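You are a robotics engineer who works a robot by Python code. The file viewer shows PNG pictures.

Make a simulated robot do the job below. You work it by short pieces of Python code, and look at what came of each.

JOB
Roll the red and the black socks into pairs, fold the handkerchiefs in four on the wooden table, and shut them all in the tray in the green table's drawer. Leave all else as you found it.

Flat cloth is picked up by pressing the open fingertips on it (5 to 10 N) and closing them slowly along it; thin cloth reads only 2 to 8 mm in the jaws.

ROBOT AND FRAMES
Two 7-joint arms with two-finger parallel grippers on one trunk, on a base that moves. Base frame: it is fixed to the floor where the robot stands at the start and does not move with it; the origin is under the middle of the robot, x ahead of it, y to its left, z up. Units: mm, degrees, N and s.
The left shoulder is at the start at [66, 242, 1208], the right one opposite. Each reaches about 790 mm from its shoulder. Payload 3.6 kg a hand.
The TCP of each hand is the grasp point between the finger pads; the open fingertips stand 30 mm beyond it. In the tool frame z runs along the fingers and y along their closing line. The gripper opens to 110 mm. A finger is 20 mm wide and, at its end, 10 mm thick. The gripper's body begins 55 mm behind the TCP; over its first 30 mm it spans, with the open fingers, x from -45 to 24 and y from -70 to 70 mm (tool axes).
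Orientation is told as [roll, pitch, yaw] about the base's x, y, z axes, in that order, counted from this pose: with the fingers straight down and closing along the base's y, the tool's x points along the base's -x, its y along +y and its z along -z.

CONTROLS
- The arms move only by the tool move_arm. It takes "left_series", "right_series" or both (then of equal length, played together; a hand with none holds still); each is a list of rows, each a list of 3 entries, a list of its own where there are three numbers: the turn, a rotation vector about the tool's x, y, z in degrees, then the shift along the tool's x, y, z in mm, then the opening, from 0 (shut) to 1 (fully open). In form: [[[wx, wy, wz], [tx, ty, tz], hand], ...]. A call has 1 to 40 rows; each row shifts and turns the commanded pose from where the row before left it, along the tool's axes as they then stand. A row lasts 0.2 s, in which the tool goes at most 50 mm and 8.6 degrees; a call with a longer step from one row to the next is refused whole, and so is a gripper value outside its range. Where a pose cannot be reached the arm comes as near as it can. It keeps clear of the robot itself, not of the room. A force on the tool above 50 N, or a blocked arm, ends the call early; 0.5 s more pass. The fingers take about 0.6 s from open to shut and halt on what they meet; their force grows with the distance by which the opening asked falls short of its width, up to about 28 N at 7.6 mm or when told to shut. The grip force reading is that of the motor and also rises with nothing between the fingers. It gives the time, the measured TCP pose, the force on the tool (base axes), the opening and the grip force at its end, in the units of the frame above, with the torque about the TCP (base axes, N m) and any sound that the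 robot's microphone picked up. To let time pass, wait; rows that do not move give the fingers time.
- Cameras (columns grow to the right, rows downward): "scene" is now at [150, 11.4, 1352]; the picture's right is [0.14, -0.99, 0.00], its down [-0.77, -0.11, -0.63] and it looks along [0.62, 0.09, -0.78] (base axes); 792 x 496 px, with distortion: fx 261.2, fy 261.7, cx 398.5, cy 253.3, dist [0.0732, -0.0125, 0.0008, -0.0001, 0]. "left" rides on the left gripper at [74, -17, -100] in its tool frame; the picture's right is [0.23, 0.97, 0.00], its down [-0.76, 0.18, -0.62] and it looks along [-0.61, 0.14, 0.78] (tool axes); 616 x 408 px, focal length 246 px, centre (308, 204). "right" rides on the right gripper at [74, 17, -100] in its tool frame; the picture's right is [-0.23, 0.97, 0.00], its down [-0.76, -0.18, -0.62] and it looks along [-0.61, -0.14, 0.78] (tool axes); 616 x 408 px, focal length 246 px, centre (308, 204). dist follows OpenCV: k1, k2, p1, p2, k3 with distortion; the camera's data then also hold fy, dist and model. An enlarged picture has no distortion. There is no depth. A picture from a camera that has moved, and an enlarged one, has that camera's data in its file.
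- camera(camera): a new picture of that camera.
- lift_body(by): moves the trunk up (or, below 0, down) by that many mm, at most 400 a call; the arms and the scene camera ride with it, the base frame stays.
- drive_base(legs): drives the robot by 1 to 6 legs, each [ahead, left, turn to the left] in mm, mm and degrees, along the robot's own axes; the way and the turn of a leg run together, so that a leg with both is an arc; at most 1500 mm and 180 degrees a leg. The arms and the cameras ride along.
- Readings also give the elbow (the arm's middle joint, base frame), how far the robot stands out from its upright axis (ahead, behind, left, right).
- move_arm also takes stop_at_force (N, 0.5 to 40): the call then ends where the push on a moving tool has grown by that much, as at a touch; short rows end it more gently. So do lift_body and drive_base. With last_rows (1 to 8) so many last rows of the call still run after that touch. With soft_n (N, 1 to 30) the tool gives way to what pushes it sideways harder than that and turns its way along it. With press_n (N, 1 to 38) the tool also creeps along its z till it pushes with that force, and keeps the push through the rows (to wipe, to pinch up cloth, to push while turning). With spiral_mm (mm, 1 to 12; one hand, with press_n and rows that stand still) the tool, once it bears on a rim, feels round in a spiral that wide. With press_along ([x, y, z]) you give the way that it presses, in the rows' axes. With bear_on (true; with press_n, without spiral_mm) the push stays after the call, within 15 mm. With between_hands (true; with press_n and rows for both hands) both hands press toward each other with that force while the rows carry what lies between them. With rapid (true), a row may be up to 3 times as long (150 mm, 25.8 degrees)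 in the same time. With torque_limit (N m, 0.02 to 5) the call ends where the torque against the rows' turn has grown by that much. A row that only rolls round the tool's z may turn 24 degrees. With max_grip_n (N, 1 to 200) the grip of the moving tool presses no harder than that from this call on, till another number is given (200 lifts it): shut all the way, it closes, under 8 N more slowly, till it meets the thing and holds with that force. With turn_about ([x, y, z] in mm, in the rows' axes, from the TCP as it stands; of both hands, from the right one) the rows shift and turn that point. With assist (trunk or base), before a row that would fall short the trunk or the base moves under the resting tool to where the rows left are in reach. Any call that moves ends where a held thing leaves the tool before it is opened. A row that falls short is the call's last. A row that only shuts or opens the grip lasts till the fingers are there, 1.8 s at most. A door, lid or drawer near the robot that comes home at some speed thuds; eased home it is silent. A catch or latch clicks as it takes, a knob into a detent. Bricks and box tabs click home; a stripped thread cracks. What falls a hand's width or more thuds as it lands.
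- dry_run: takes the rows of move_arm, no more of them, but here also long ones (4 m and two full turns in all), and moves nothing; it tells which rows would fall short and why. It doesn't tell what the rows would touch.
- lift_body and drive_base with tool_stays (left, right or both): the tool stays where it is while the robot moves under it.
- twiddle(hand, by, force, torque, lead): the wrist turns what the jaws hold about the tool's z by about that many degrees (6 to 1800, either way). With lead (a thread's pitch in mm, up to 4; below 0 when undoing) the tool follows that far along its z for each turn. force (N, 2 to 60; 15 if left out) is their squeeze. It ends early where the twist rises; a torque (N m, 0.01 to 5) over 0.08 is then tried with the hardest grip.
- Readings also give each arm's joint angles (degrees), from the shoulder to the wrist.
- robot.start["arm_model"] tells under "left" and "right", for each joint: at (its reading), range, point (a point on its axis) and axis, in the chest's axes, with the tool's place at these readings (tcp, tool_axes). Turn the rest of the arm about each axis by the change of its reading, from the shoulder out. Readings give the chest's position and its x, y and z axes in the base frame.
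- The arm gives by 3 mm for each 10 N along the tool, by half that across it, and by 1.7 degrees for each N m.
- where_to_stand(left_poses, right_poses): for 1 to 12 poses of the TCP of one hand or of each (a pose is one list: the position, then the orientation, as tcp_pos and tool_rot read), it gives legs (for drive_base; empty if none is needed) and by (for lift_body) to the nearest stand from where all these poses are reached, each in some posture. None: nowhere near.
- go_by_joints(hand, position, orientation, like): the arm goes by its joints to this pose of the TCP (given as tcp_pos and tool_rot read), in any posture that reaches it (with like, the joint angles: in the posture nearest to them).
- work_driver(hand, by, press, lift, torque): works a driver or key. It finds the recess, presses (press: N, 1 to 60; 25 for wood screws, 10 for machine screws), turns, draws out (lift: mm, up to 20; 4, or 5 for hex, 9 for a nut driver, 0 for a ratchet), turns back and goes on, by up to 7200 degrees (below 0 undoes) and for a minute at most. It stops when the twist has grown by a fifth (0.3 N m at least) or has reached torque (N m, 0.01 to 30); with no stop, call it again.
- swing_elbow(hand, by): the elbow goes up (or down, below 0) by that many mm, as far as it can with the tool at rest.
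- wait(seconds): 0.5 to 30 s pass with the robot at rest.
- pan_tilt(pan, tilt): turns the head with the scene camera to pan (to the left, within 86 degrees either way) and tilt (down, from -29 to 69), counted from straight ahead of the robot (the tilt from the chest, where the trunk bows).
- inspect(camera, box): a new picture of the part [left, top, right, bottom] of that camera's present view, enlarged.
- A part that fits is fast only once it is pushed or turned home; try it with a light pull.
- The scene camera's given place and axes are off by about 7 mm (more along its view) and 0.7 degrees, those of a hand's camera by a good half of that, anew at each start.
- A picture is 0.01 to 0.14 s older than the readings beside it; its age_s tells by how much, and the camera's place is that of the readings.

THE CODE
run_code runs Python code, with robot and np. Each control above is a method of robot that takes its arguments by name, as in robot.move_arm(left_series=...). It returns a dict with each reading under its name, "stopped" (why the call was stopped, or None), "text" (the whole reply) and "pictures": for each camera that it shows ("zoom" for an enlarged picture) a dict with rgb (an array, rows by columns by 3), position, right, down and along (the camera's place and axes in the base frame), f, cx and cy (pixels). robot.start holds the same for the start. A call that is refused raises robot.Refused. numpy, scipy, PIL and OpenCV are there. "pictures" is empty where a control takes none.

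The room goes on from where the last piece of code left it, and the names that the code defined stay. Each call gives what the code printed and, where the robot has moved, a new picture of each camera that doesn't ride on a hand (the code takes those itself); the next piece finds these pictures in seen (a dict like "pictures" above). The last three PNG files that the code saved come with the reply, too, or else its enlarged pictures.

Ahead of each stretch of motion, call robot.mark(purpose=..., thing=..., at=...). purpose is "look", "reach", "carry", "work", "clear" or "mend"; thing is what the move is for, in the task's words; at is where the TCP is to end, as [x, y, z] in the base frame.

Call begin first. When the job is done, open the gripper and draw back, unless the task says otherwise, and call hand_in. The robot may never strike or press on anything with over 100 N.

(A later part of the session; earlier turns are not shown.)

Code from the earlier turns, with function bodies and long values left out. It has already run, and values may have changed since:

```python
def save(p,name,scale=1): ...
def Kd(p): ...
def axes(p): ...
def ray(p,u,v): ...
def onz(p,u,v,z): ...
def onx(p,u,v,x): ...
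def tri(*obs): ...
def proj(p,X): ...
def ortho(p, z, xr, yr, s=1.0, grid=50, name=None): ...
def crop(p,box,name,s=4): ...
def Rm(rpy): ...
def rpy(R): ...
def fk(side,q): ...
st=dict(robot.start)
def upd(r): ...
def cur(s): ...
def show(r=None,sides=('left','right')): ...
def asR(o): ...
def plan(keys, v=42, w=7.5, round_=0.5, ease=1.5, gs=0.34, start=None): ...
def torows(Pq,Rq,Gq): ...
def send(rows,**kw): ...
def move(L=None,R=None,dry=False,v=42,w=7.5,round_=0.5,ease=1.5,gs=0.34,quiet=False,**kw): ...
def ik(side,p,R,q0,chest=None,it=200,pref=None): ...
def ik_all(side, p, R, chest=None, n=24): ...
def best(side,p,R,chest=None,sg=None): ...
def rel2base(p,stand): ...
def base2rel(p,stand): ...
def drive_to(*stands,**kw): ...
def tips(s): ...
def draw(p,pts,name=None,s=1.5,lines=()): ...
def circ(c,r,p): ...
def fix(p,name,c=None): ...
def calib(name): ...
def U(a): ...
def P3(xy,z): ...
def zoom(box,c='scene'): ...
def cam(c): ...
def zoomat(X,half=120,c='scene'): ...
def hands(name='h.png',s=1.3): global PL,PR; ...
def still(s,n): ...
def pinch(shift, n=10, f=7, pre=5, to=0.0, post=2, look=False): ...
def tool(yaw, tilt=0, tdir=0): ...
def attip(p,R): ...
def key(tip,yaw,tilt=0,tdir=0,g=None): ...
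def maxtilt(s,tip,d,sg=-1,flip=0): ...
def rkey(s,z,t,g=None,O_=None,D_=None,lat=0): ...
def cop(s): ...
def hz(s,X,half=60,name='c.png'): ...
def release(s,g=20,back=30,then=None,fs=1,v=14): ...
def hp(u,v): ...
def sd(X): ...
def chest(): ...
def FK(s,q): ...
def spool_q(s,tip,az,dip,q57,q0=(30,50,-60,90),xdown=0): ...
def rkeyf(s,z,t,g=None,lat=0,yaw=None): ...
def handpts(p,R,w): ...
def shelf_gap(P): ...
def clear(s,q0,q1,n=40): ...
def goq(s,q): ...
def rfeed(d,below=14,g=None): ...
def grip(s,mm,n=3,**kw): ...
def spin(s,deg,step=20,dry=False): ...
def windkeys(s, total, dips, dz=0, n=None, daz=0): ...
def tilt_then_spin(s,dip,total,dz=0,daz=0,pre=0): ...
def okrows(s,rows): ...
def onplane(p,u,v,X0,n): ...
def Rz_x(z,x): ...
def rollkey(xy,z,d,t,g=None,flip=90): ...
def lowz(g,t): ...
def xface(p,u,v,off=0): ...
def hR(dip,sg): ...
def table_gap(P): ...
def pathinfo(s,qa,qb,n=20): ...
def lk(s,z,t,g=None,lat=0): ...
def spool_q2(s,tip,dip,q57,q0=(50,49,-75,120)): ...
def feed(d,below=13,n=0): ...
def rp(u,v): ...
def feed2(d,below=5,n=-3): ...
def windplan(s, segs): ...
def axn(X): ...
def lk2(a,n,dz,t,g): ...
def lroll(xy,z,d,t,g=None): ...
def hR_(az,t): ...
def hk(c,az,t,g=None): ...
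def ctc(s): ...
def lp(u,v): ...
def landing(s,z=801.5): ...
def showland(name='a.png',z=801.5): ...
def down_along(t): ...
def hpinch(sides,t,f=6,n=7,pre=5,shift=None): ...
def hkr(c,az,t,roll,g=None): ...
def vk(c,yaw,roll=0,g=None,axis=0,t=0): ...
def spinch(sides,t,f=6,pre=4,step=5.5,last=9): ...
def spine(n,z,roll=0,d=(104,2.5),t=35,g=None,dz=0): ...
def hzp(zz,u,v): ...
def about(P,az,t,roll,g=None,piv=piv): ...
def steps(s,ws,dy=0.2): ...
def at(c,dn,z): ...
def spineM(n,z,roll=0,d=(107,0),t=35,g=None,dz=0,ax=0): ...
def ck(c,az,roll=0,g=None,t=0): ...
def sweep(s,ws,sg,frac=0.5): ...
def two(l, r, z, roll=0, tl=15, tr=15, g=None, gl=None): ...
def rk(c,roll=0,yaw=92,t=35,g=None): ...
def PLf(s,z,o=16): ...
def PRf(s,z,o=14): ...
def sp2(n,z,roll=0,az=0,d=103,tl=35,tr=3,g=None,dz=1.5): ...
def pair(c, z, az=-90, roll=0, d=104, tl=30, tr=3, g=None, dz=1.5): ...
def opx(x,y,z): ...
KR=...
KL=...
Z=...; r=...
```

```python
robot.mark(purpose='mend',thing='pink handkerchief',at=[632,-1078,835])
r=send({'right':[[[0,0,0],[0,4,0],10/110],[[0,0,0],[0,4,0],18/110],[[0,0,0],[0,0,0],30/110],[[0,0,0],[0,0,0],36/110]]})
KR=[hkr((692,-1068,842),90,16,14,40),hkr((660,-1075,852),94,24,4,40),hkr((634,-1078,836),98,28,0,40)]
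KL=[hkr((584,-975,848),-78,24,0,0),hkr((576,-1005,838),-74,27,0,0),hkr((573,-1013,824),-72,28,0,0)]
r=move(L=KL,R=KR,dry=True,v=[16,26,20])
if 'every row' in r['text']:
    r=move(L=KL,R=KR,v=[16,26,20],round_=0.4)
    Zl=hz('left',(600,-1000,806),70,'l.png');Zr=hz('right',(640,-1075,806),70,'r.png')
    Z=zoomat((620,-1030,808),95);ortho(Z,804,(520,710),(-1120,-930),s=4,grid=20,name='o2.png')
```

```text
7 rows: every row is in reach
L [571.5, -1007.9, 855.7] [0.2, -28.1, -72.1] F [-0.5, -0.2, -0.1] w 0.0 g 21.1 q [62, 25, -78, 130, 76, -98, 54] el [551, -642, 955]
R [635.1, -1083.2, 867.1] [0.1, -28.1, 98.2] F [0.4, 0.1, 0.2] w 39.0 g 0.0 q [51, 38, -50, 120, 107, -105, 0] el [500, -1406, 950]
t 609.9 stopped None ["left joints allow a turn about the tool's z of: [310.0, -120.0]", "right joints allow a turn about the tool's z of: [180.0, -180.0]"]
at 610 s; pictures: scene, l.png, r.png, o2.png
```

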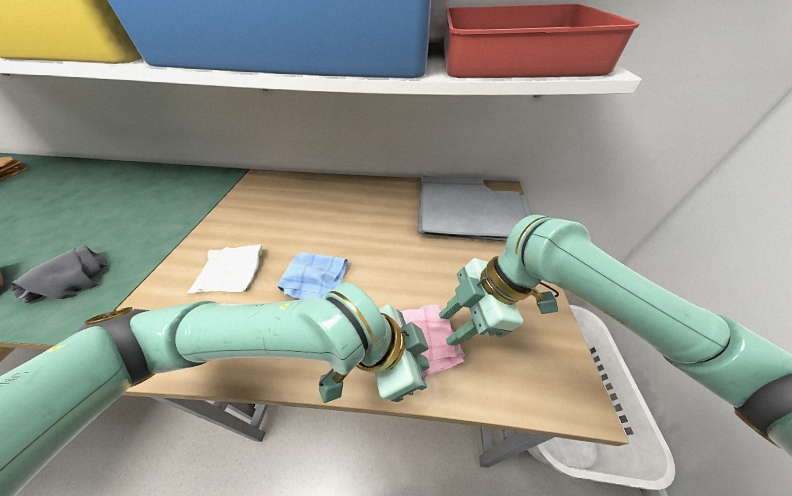

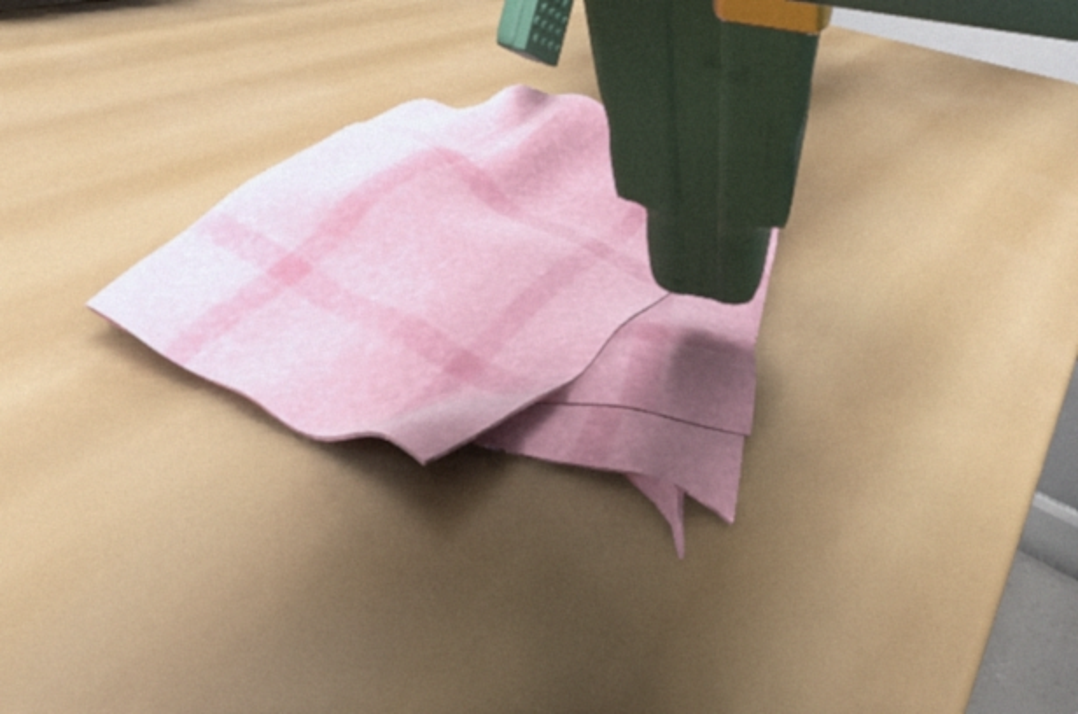

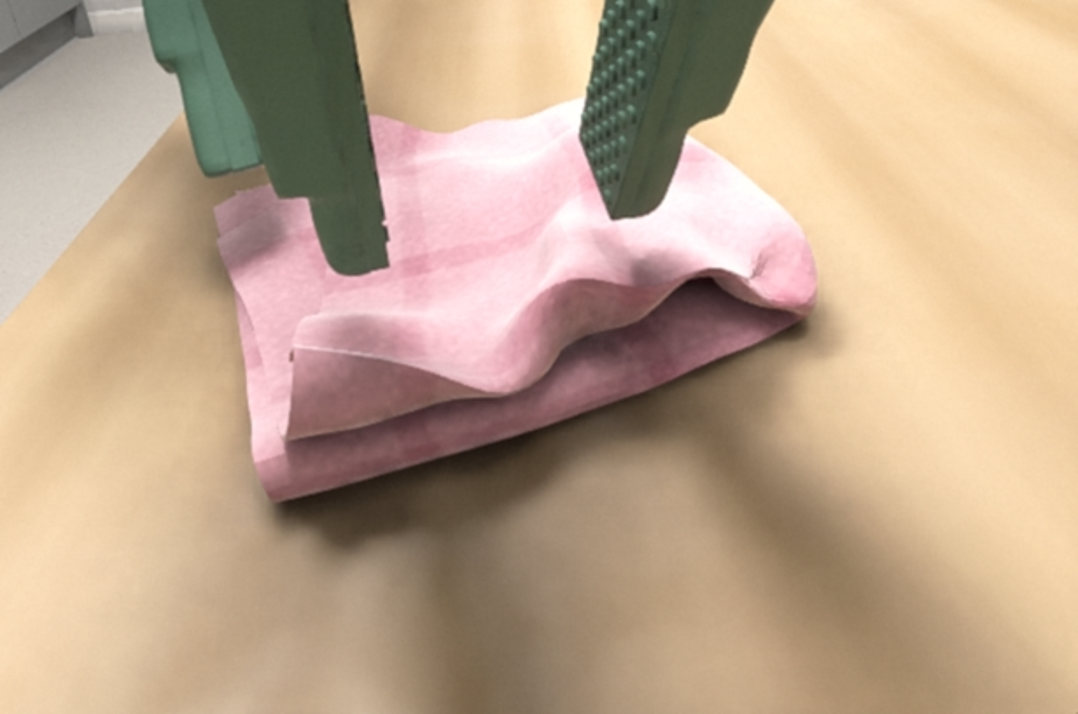

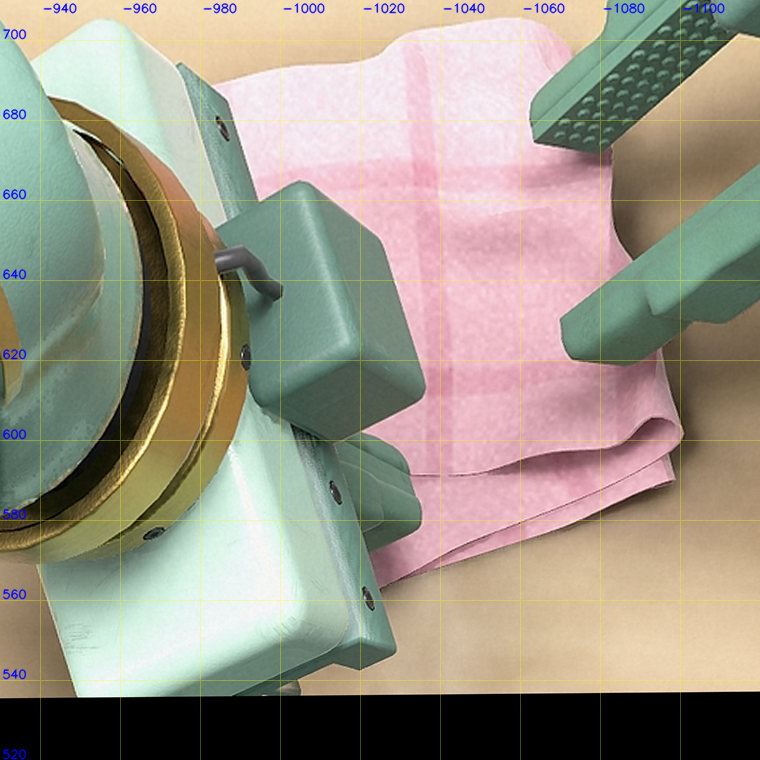

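```python
KR=[hkr((631,-1071,822),98,28,0,40),hkr((630,-1068,804),98,28,0,40)]
KL=[hkr((573,-1013,814),-72,28,0,0),hkr((573,-1013,804),-72,28,0,0)]
robot.mark(purpose='mend',thing='pink handkerchief',at=[626,-1082,835])
r=move(L=KL,R=KR,v=12,round_=0.4,quiet=True)
r=send({s:still(s,3) for s in('left','right')},press_n=3,press_along=down_along(28));show(r)
zl=ctc('left')[2];zr=ctc('right')[2]
r=move(L=[hkr((579,-993,zl),-79,28,0,0)],R=[hkr((623,-1079,zr),108,28,0,40)],v=5,w=2.5,press_n=3,press_along=down_along(28))
Zl=hz('left',(600,-1000,806),70,'l.png');Zr=hz('right',(630,-1075,806),70,'r.png')
Z=zoomat((620,-1030,808),95);ortho(Z,804,(520,710),(-1120,-930),s=4,grid=20,name='o2.png')
```

```text
L [571.2, -1008.2, 833.6] [0.2, -28.2, -72.1] F [-0.6, -0.1, 4.1] w 0.0 g 20.9 q [59, 25, -79, 128, 72, -94, 50] el [540, -639, 943]
R [630.1, -1073.5, 833.6] [0.0, -28.1, 98.0] F [1.4, -0.4, 3.3] w 39.0 g 0.0 q [47, 36, -51, 119, 101, -102, -3] el [488, -1396, 931]
t 612.4 stopped None ["left joints allow a turn about the tool's z of: [300.0, -140.0]", "right joints allow a turn about the tool's z of: [180.0, -170.0]"]
L [578.0, -988.3, 834.2] [-0.1, -28.0, -78.9] F [-0.4, -2.0, 3.1] w 0.0 g 21.2 q [60, 30, -78, 128, 77, -90, 38] el [537, -616, 954]
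R [624.7, -1083.8, 833.6] [-0.1, -27.9, 108.0] F [0.7, 0.9, 2.1] w 39.0 g 0.0 q [48, 37, -52, 117, 107, -105, -12] el [491, -1401, 938]
t 614.1 stopped None ["left joints allow a turn about the tool's z of: [280.0, -140.0]", "right joints allow a turn about the tool's z of: [190.0, -180.0]"]
at 614 s; pictures: scene, l.png, r.png, o2.png
```

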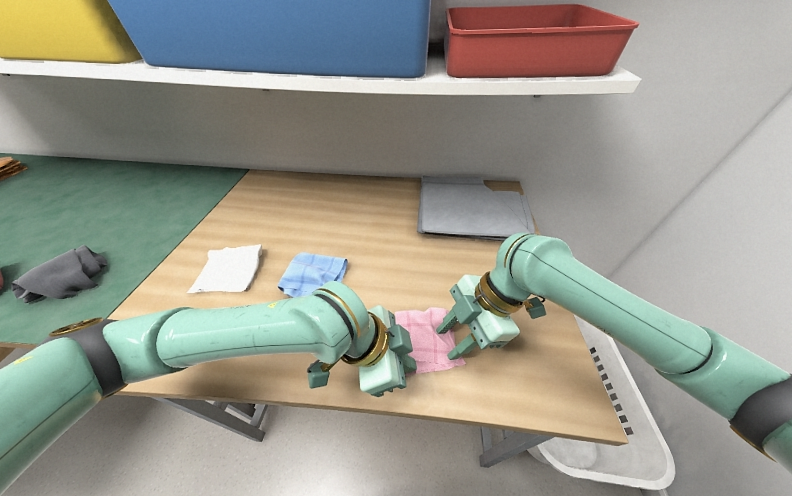

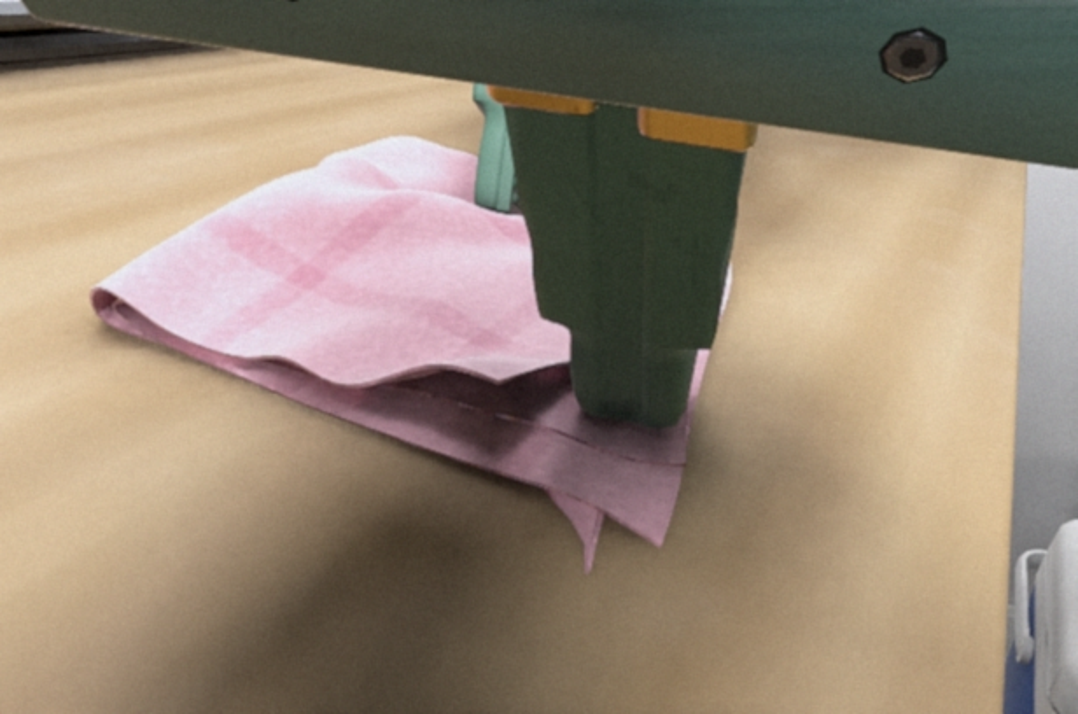

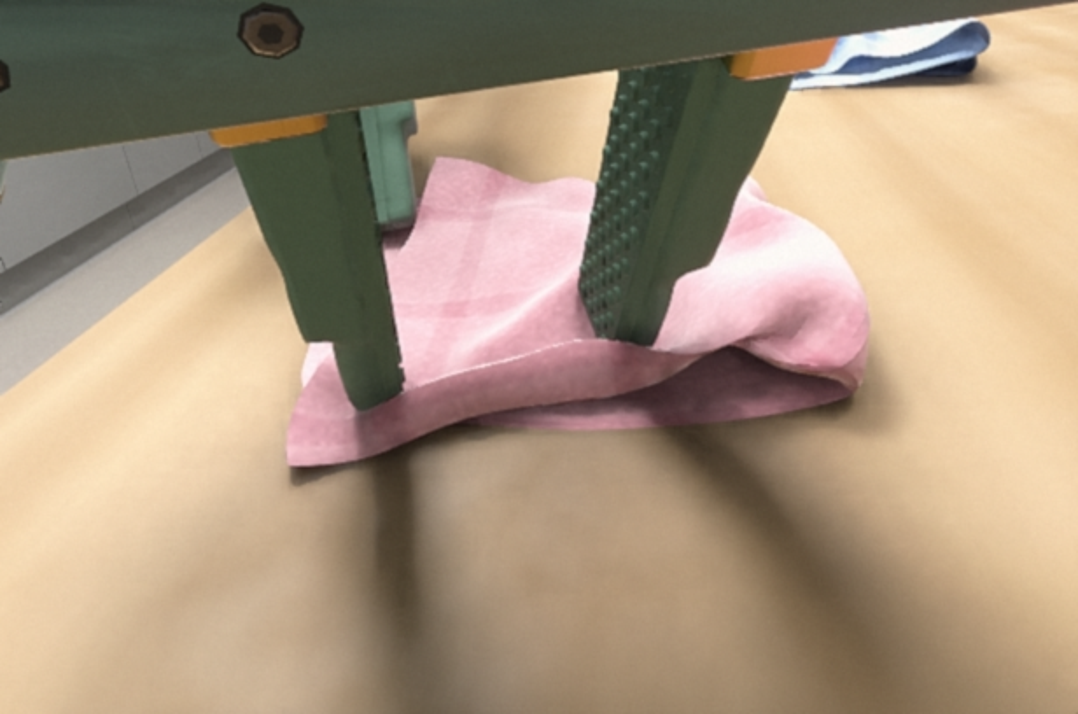

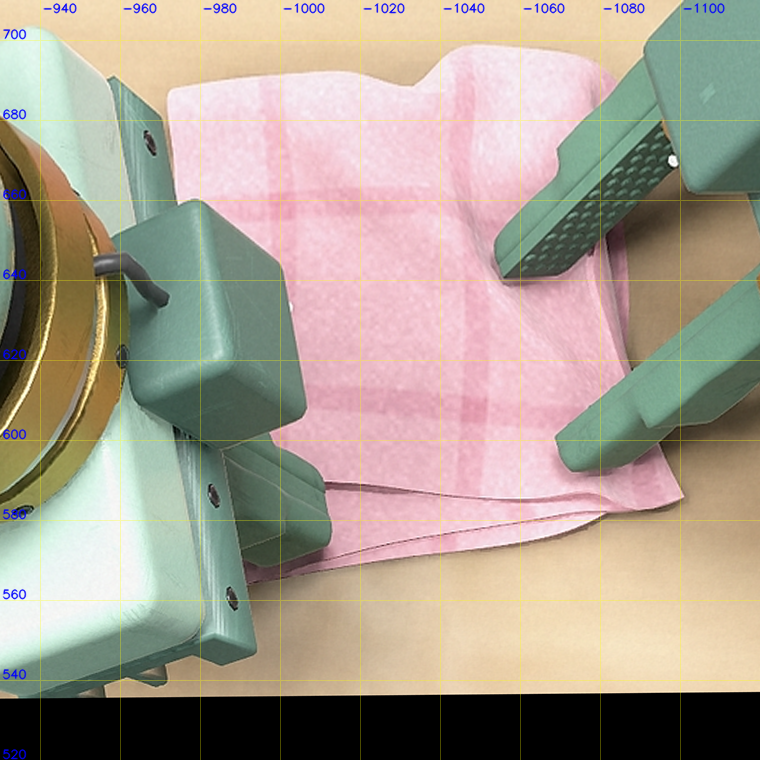

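```python
print('L1',tri(hzp(Zl,500,380),hzp(Zr,437,158)))
for nm,u,v,z in[('L2',685,465,803),('L3',660,545,802),('L4',588,572,802),('outer',95,297,808),('inner',112,308,805),('outer low',105,322,802)]: print(nm,onz(*hzp(Zl,u,v),z))
Zl2=hz('left',(675,-968,806),25,'l.png')
```

```text
L1 (array([ 594.2, -975. ,  816. ]), [0.3, 0.3])
L2 [ 564.3 -986.3  803. ]
L3 [ 562. -968.  802.]
L4 [ 569.2 -958.3  802. ]
outer [ 681.6 -970.4  808. ]
inner [ 680.5 -972.5  805. ]
outer low [ 681.6 -971.4  802. ]
at 614 s; pictures: l.png
```

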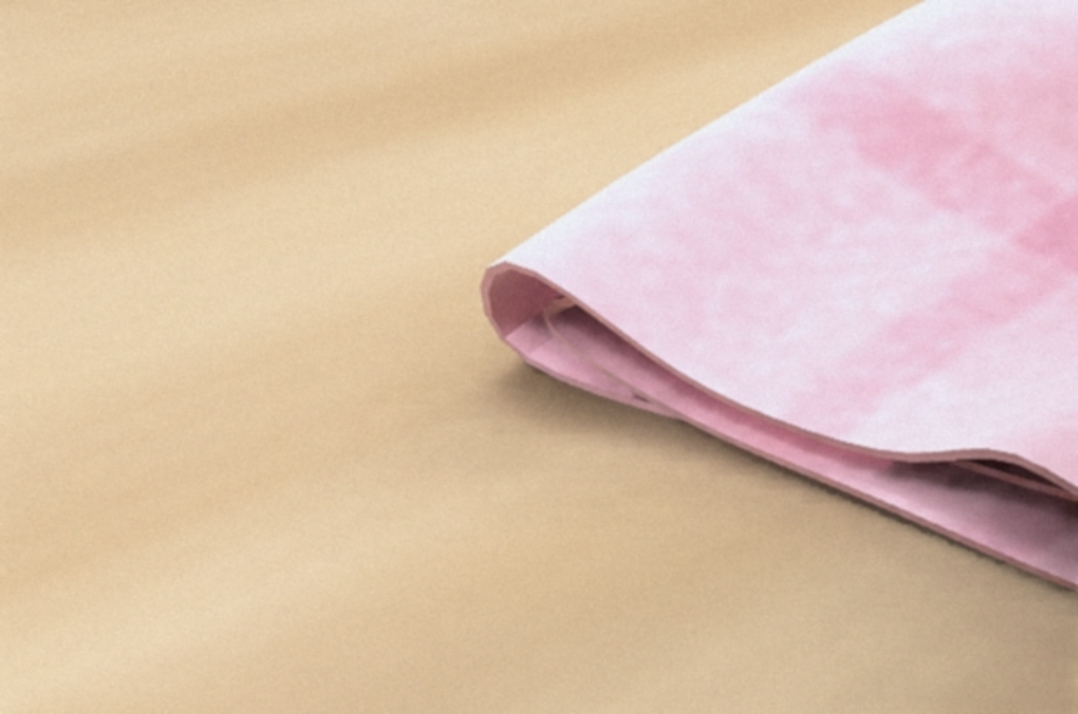

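```python
Zw=zoomat((745,-630,806),45);save(Zw,'z.png',1.2)
Zb=zoomat((725,-735,806),45);save(Zb,'z2.png',1.2)
hands('h.png')
```

```text
at 614 s; pictures: z.png, z2.png, h.png
```

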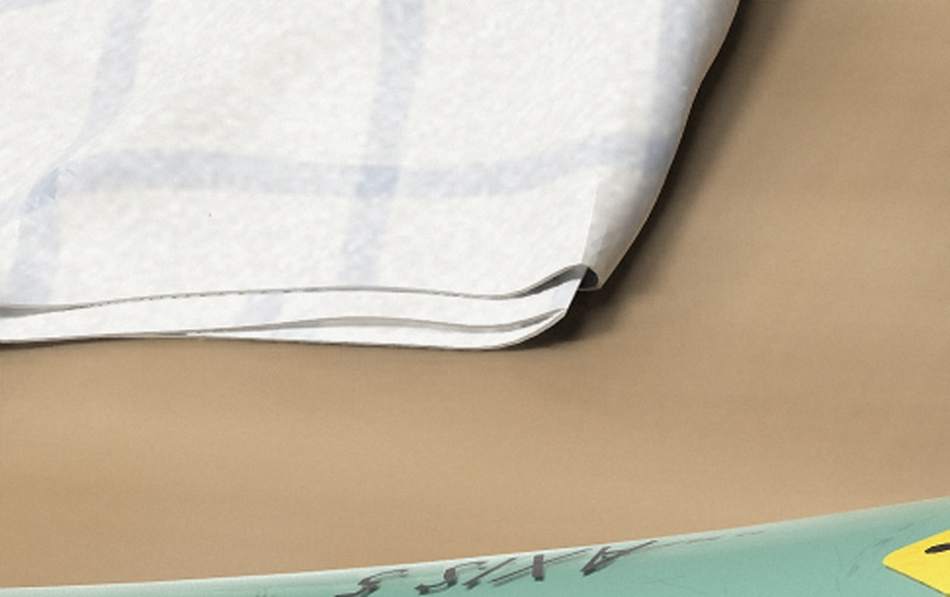

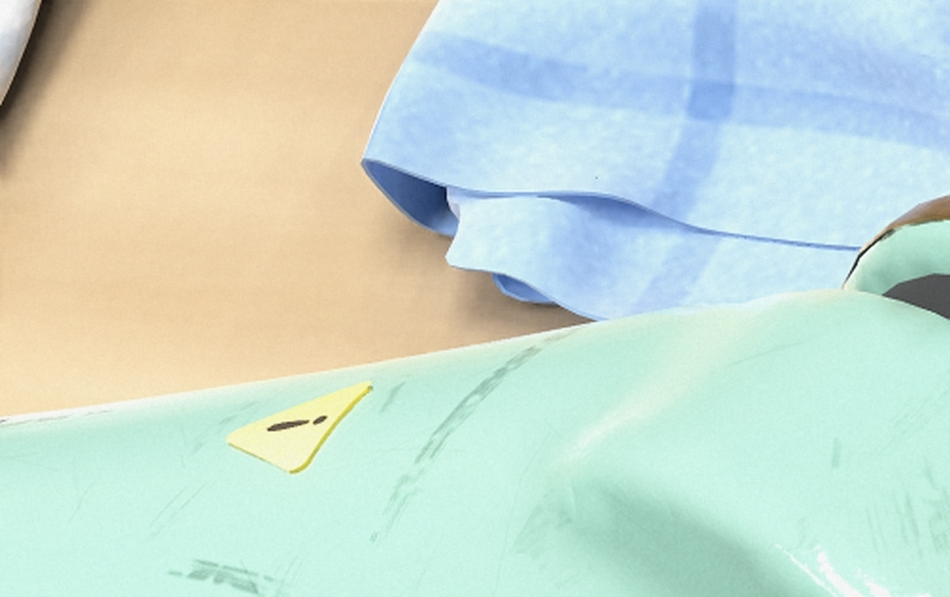

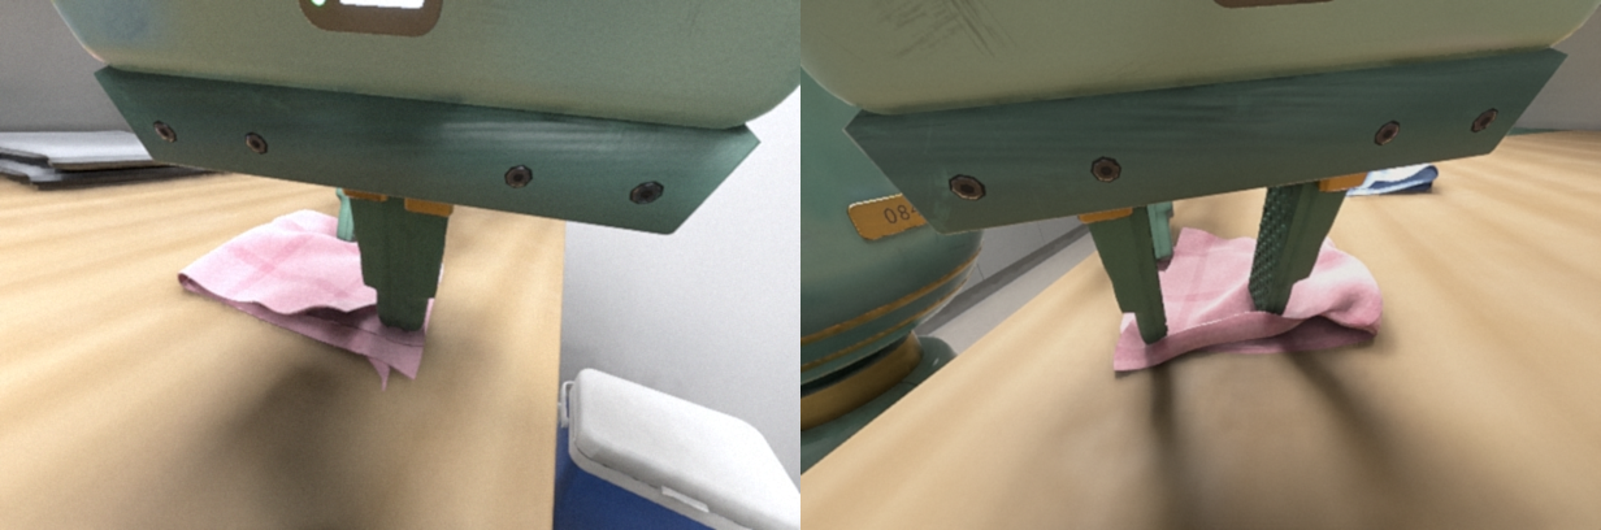

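```python
KR=[hkr((623,-1079,830),108,28,0,40),hkr((655,-1082,846),100,26,4,36),hkr((688,-1078,836),92,24,6,32)]
KL=[hkr((579,-993,832),-79,28,0,0),hkr((650,-955,866),-86,24,-15,16),hkr((715,-975,852),-90,18,-34,34)]
r=move(L=KL,R=KR,dry=True,v=[16,32,30])
if 'every row' in r['text']:
    robot.mark(purpose='reach',thing='pink handkerchief',at=KR[-1][0].tolist())
    r=move(L=KL,R=KR,v=[16,32,30],round_=0.4)
    Zl=hz('left',(660,-1000,806),80,'l.png');Zr=hz('right',(665,-1075,806),55,'r.png')
    Z=zoomat((630,-1025,808),95);ortho(Z,804,(530,720),(-1120,-930),s=4,grid=20,name='o2.png')
```

```text
10 rows: every row is in reach
L [733.4, -974.6, 876.4] [-35.4, -14.6, -79.6] F [-0.4, 0.0, -0.6] w 35.0 g 0.1 q [84, 9, -78, 57, 148, -119, 4] el [617, -726, 1047]
R [691.4, -1081.0, 866.3] [6.6, -23.8, 89.2] F [0.6, -0.1, 0.4] w 33.0 g 0.0 q [61, 33, -55, 105, 113, -109, 4] el [539, -1379, 971]
t 616.7 stopped None ["left joints allow a turn about the tool's z of: [210.0, -180.0]", "right joints allow a turn about the tool's z of: [180.0, -200.0]"]
at 617 s; pictures: scene, l.png, r.png, o2.png
```

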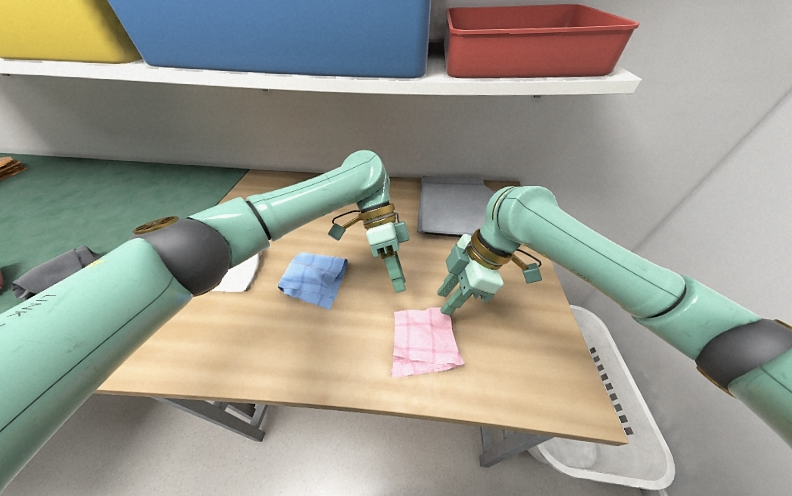

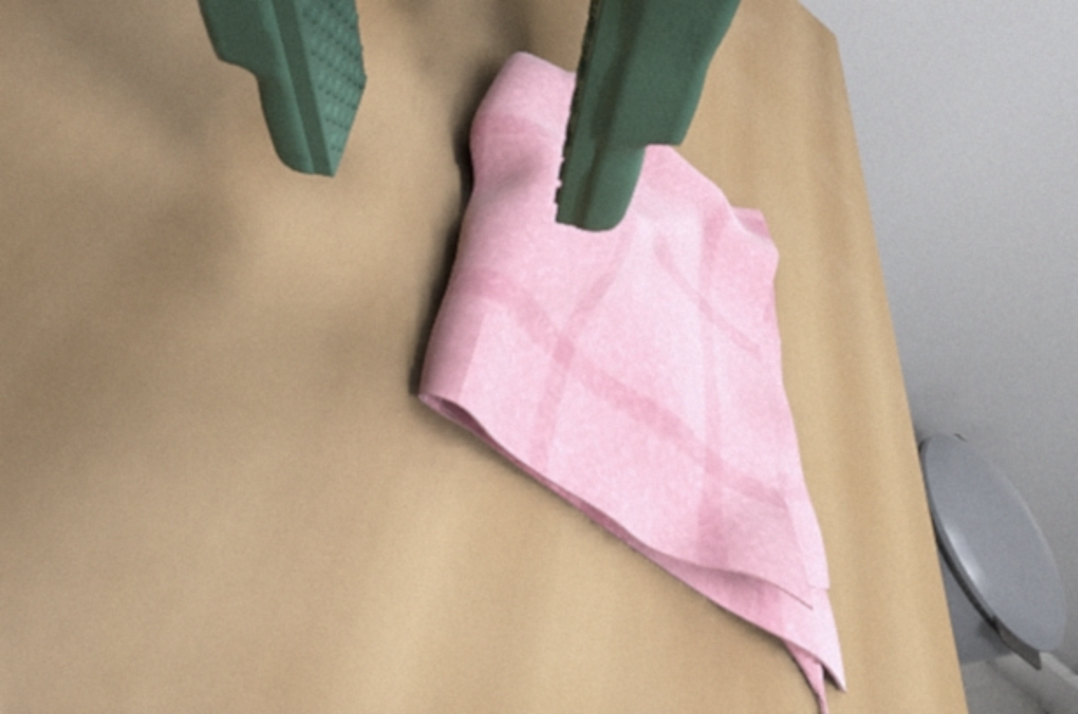

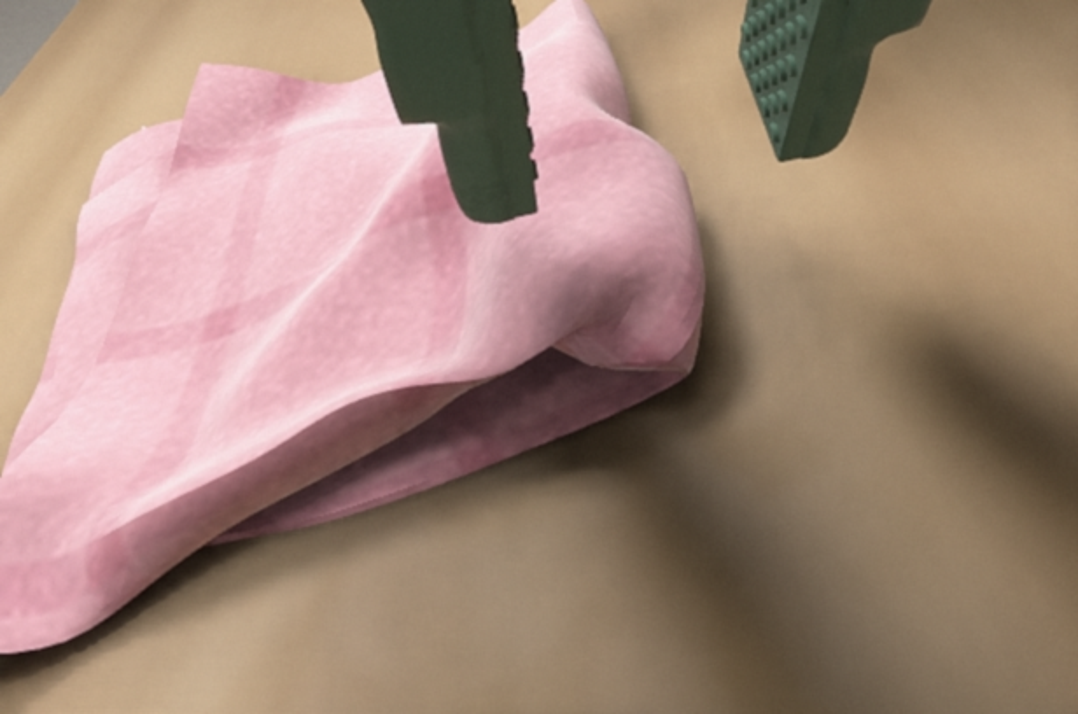

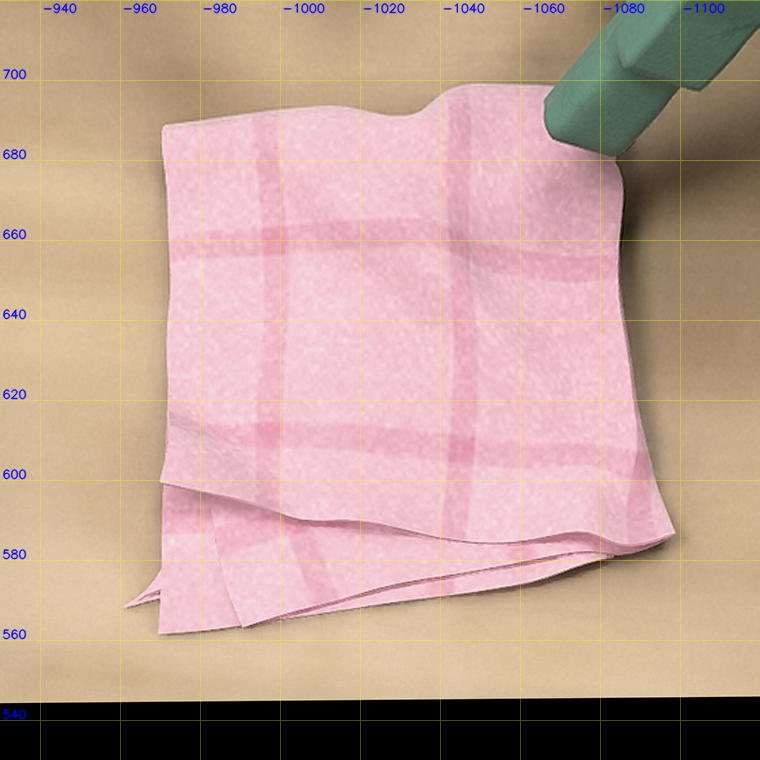

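```python
X,e=tri(hzp(Zr,680,360),hzp(Zl,520,53));print(X,e,onz(*hzp(Zr,692,372),805))
c=np.array([688,-1074.])
KR=[hkr((c[0],c[1],822),90,20,0,32),hkr((c[0],c[1],804),90,18,0,32)]
robot.mark(purpose='reach',thing='pink handkerchief',at=KR[-1][0].tolist())
r=move(R=KR,v=[14,10])
Zr0=hz('right',(686,-1076,806),35,'r0.png')
```

```text
[  686.  -1087.7   811.4] [0.3, 0.3] [  687.2 -1084.9   805. ]
R [688.4, -1073.7, 835.9] [0.1, -18.4, 90.0] F [0.4, -0.1, 0.7] w 33.0 g 0.1 q [58, 31, -58, 108, 100, -108, 7] el [534, -1371, 958]
t 618.0 stopped None ["right joints allow a turn about the tool's z of: [160.0, -180.0]"]
at 618 s; pictures: scene, r0.png
```

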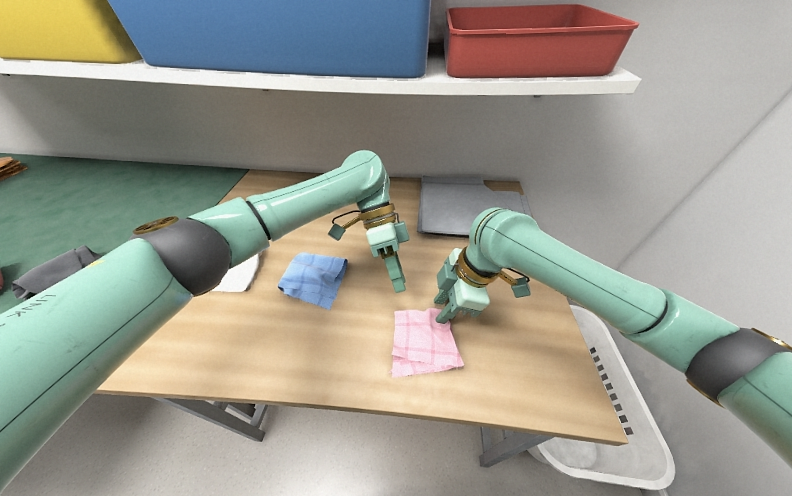

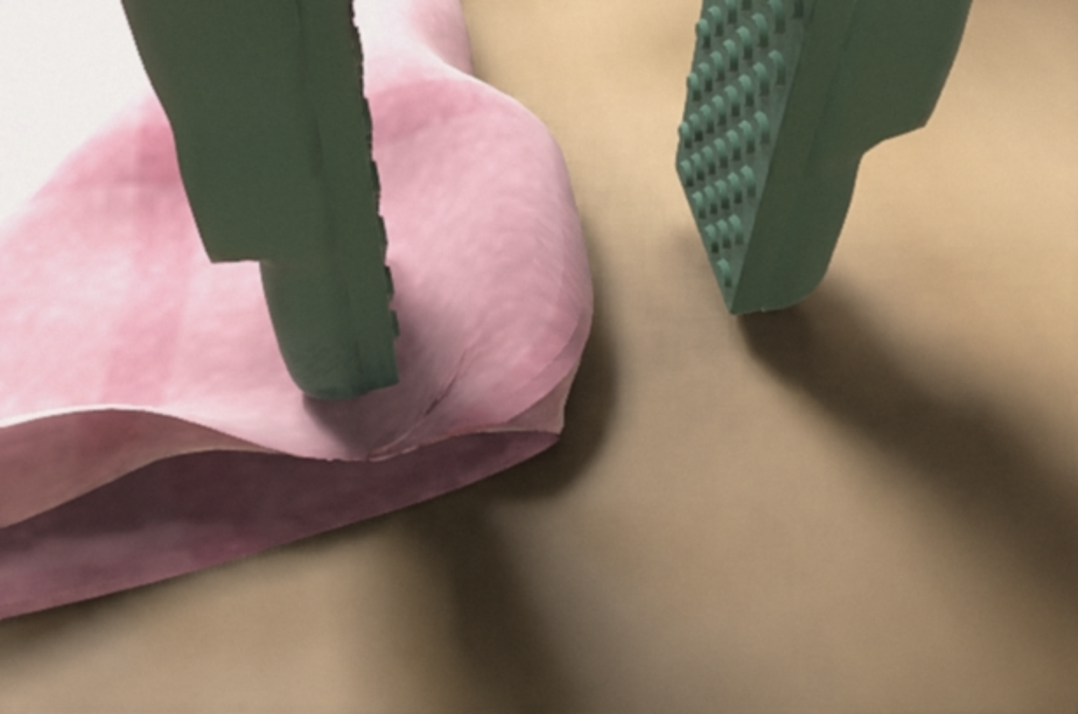

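```python
rows=still('right',1)+[[[0,0,0],[0,dy,0],w/110] for dy,w in((3,27),(3,21),(2,16),(1,11),(1,7),(0,0),(0,0),(0,0))]
r=send({'right':rows},press_n=5,press_along=down_along(18));show(r,('right',));print(ctc('right'))
Zr0=hz('right',(680,-1076,806),35,'r0.png')
if st['right_width']>1.5:
    c=ctc('right')
    KR=[hkr((c[0]+2,c[1]+1,818),90,22,10),hkr((c[0]+2,c[1]+6,846),90,34,30)]
    r=move(R=KR,dry=True,v=14)
    if 'every row' in r['text']:
        robot.mark(purpose='carry',thing='pink handkerchief',at=KR[-1][0].tolist())
        r=move(R=KR,v=14)
        Zl=hz('left',(675,-1010,815),60,'l.png');Zr=hz('right',(670,-1050,820),60,'r.png')
```

```text
R [678.9, -1073.8, 833.9] [0.0, -18.1, 90.0] F [1.6, 0.4, 4.7] w 2.0 g 24.3 q [58, 32, -59, 110, 99, -108, 9] el [530, -1375, 956]
t 620.2 stopped None ["right joints allow a turn about the tool's z of: [160.0, -180.0]"]
[  678.9 -1074.    802.3]
7 rows: every row is in reach
R [696.1, -1075.9, 871.1] [34.8, -29.1, 71.7] F [0.5, -0.1, 0.0] w 2.0 g 24.6 q [64, 30, -57, 87, 137, -111, 4] el [553, -1366, 979]
t 622.8 stopped None ["right joints allow a turn about the tool's z of: [200.0, -210.0]"]
at 623 s; pictures: scene, r0.png, l.png, r.png
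```

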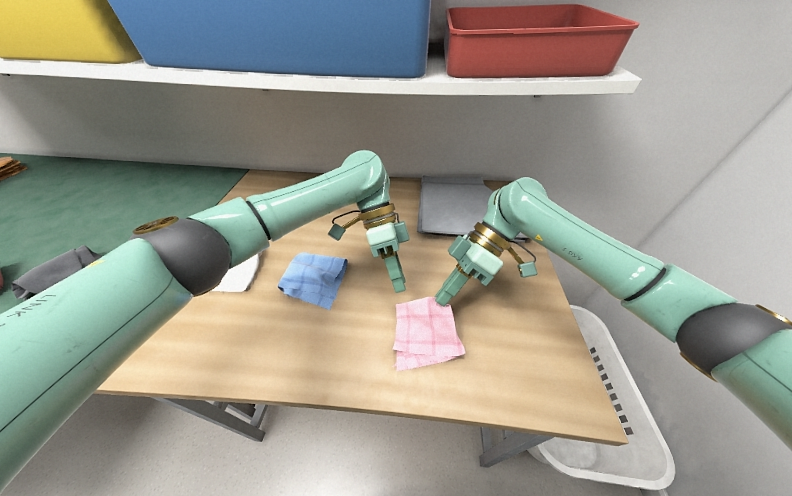

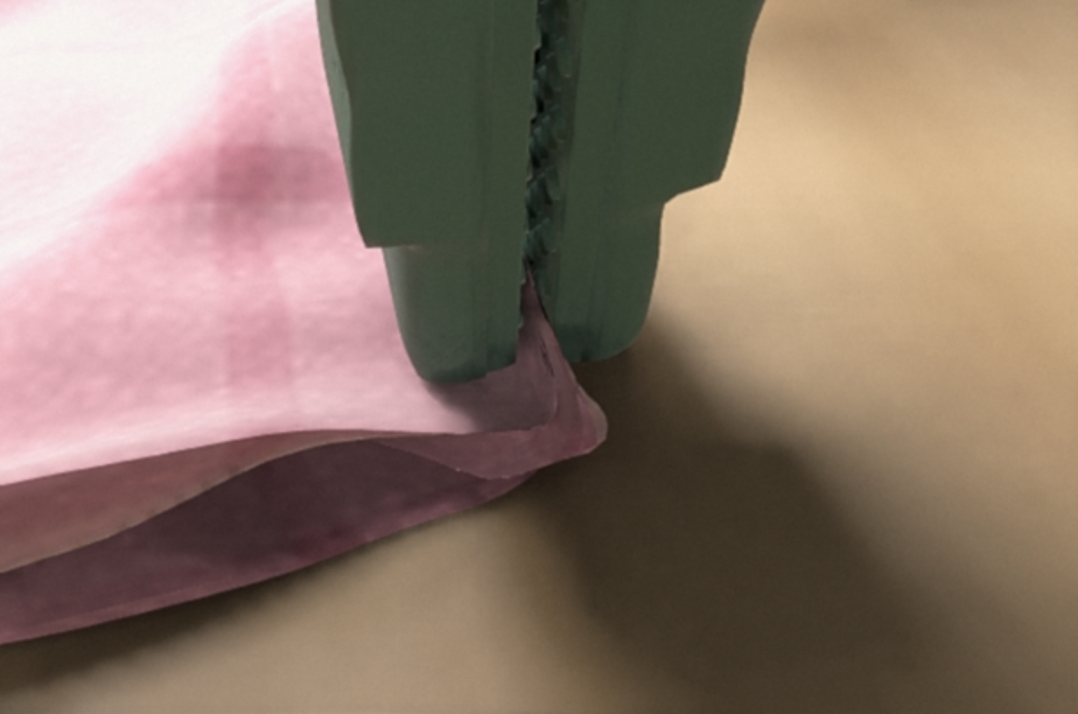

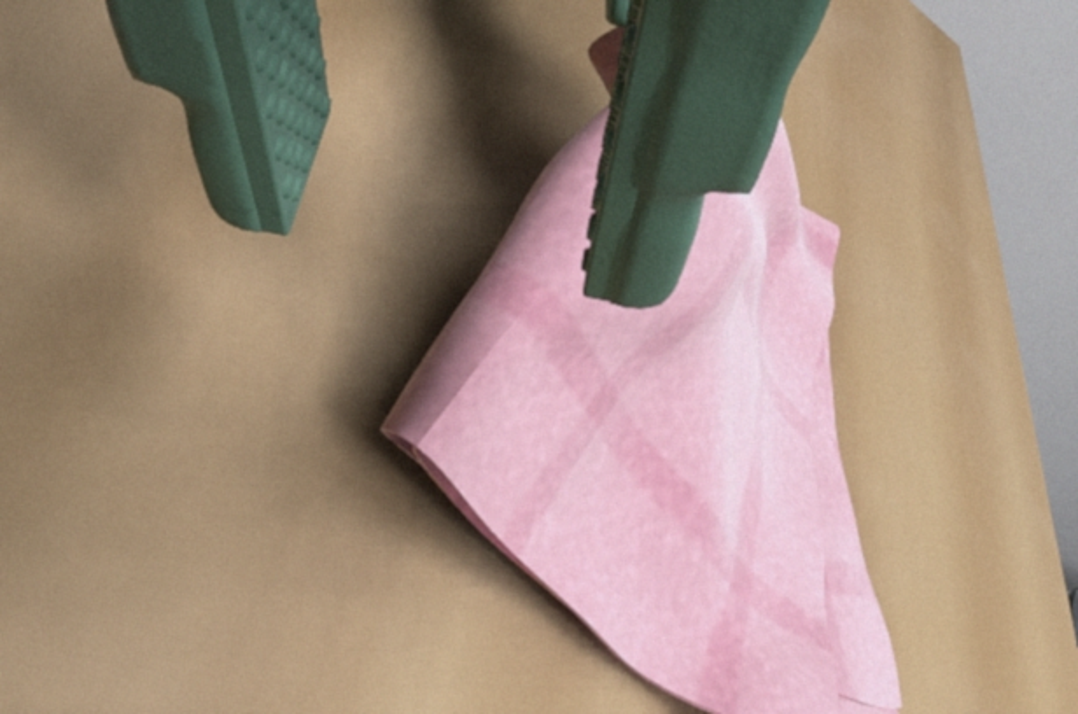

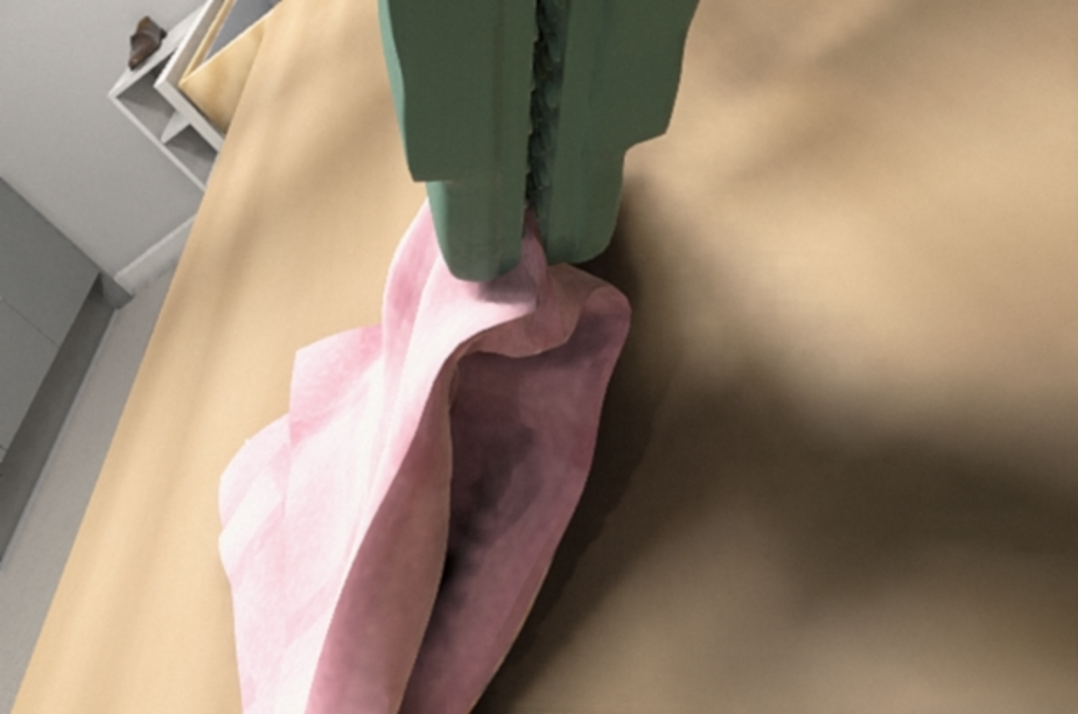

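```python
Z=zoomat((680,-1010,820),70);save(Z,'z.png',1.0);print(Z['rgb'].shape)
Zl2=hz('left',(690,-972,815),22,'l.png')
```

```text
(498, 792, 3)
at 623 s; pictures: z.png, l.png
```

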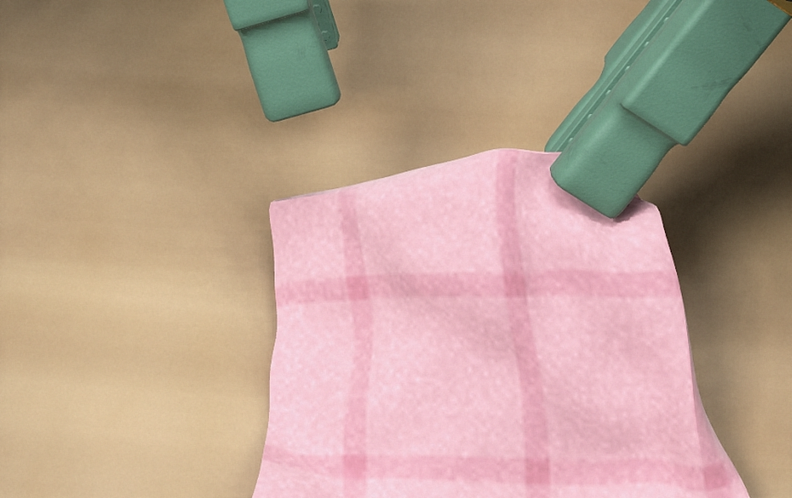

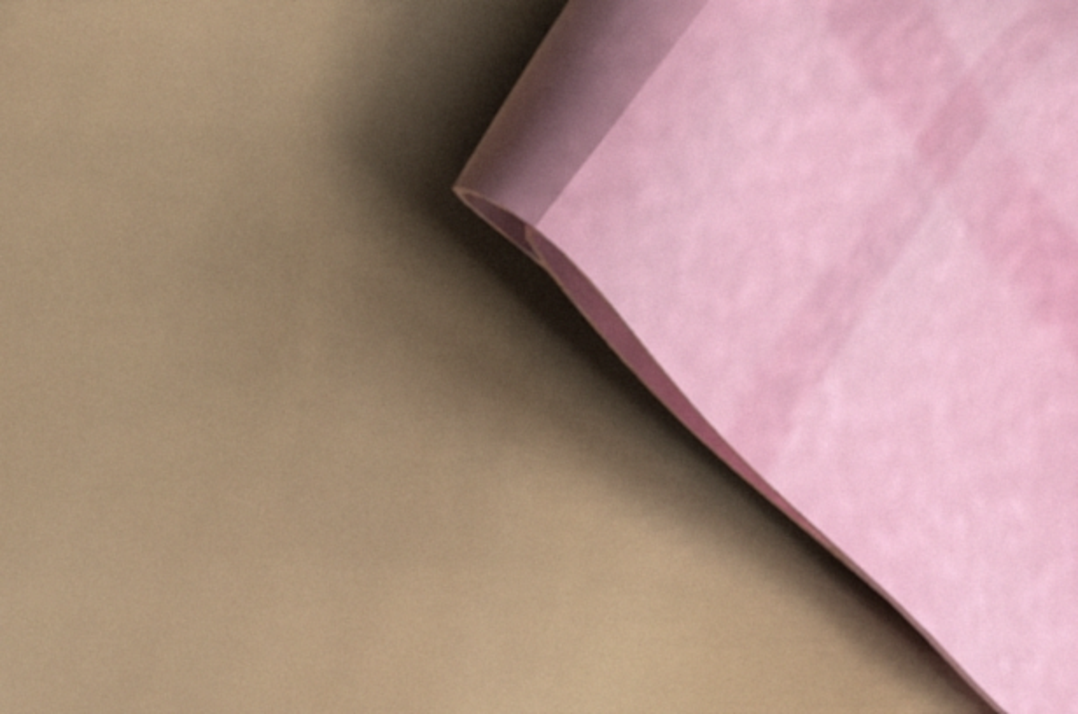

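```python
print('crease top',tri(hzp(Zl2,538,226),(Z,272,203)))
print('apex',tri(hzp(Zl2,456,188),(Z,272,202)))
print('stripe x',tri(hzp(Zl,603,400),(Z,358,289)))
print('stripe spine',tri(hzp(Zl,515,315),(Z,348,196)))
print('edge at stripe',tri(hzp(Zl,515,548),(Z,277,292)))
def lowtip(c,az,t,roll,g,sg):
    # pose whose lower finger's inner tip edge (middle) is at c; sg = side of the lower finger on the tool's y
    p,R_,_=vk(c,az,roll,g,axis=az,t=t);return (p-sg*g/2*R_[:,1],R_,g)
k=lowtip((672,-990,810),-90,8,-45,30,1);print(k,handpts(k[0],k[1],30)[:,2].round())
print(best('left',k[0],k[1],None,-1))
move(L=[k],dry=True);
```

```text
crease top (array([ 695.1, -975. ,  820.7]), [0.4, 0.4])
apex (array([ 698.8, -975.8,  816.8]), [1.6, 1.6])
stripe x (array([ 666.8, -999.7,  824. ]), [1.2, 1.2])
stripe spine (array([ 690.9, -996.4,  831.4]), [0.2, 0.2])
edge at stripe (array([ 671.1, -976.6,  812.8]), [0.2, 0.2])
(array([ 682.4, -985.8,  841.6]), array([[-0.1,  0.7, -0.7],
       [ 1. ,  0. , -0.1],
       [-0.1, -0.7, -0.7]]), 30) [841. 802. 839. 801. 935. 967. 834. 865. 929. 960. 827. 858. 927. 878.]
(array([  71.9,    0.4,  -64.8,   52.2,  153. , -148.4,   27.4]), np.float64(10.978766904705822), array([ 596.4, -771.2,  994.7]))
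4 rows: every row is in reach
at 623 s; pictures: scene
```

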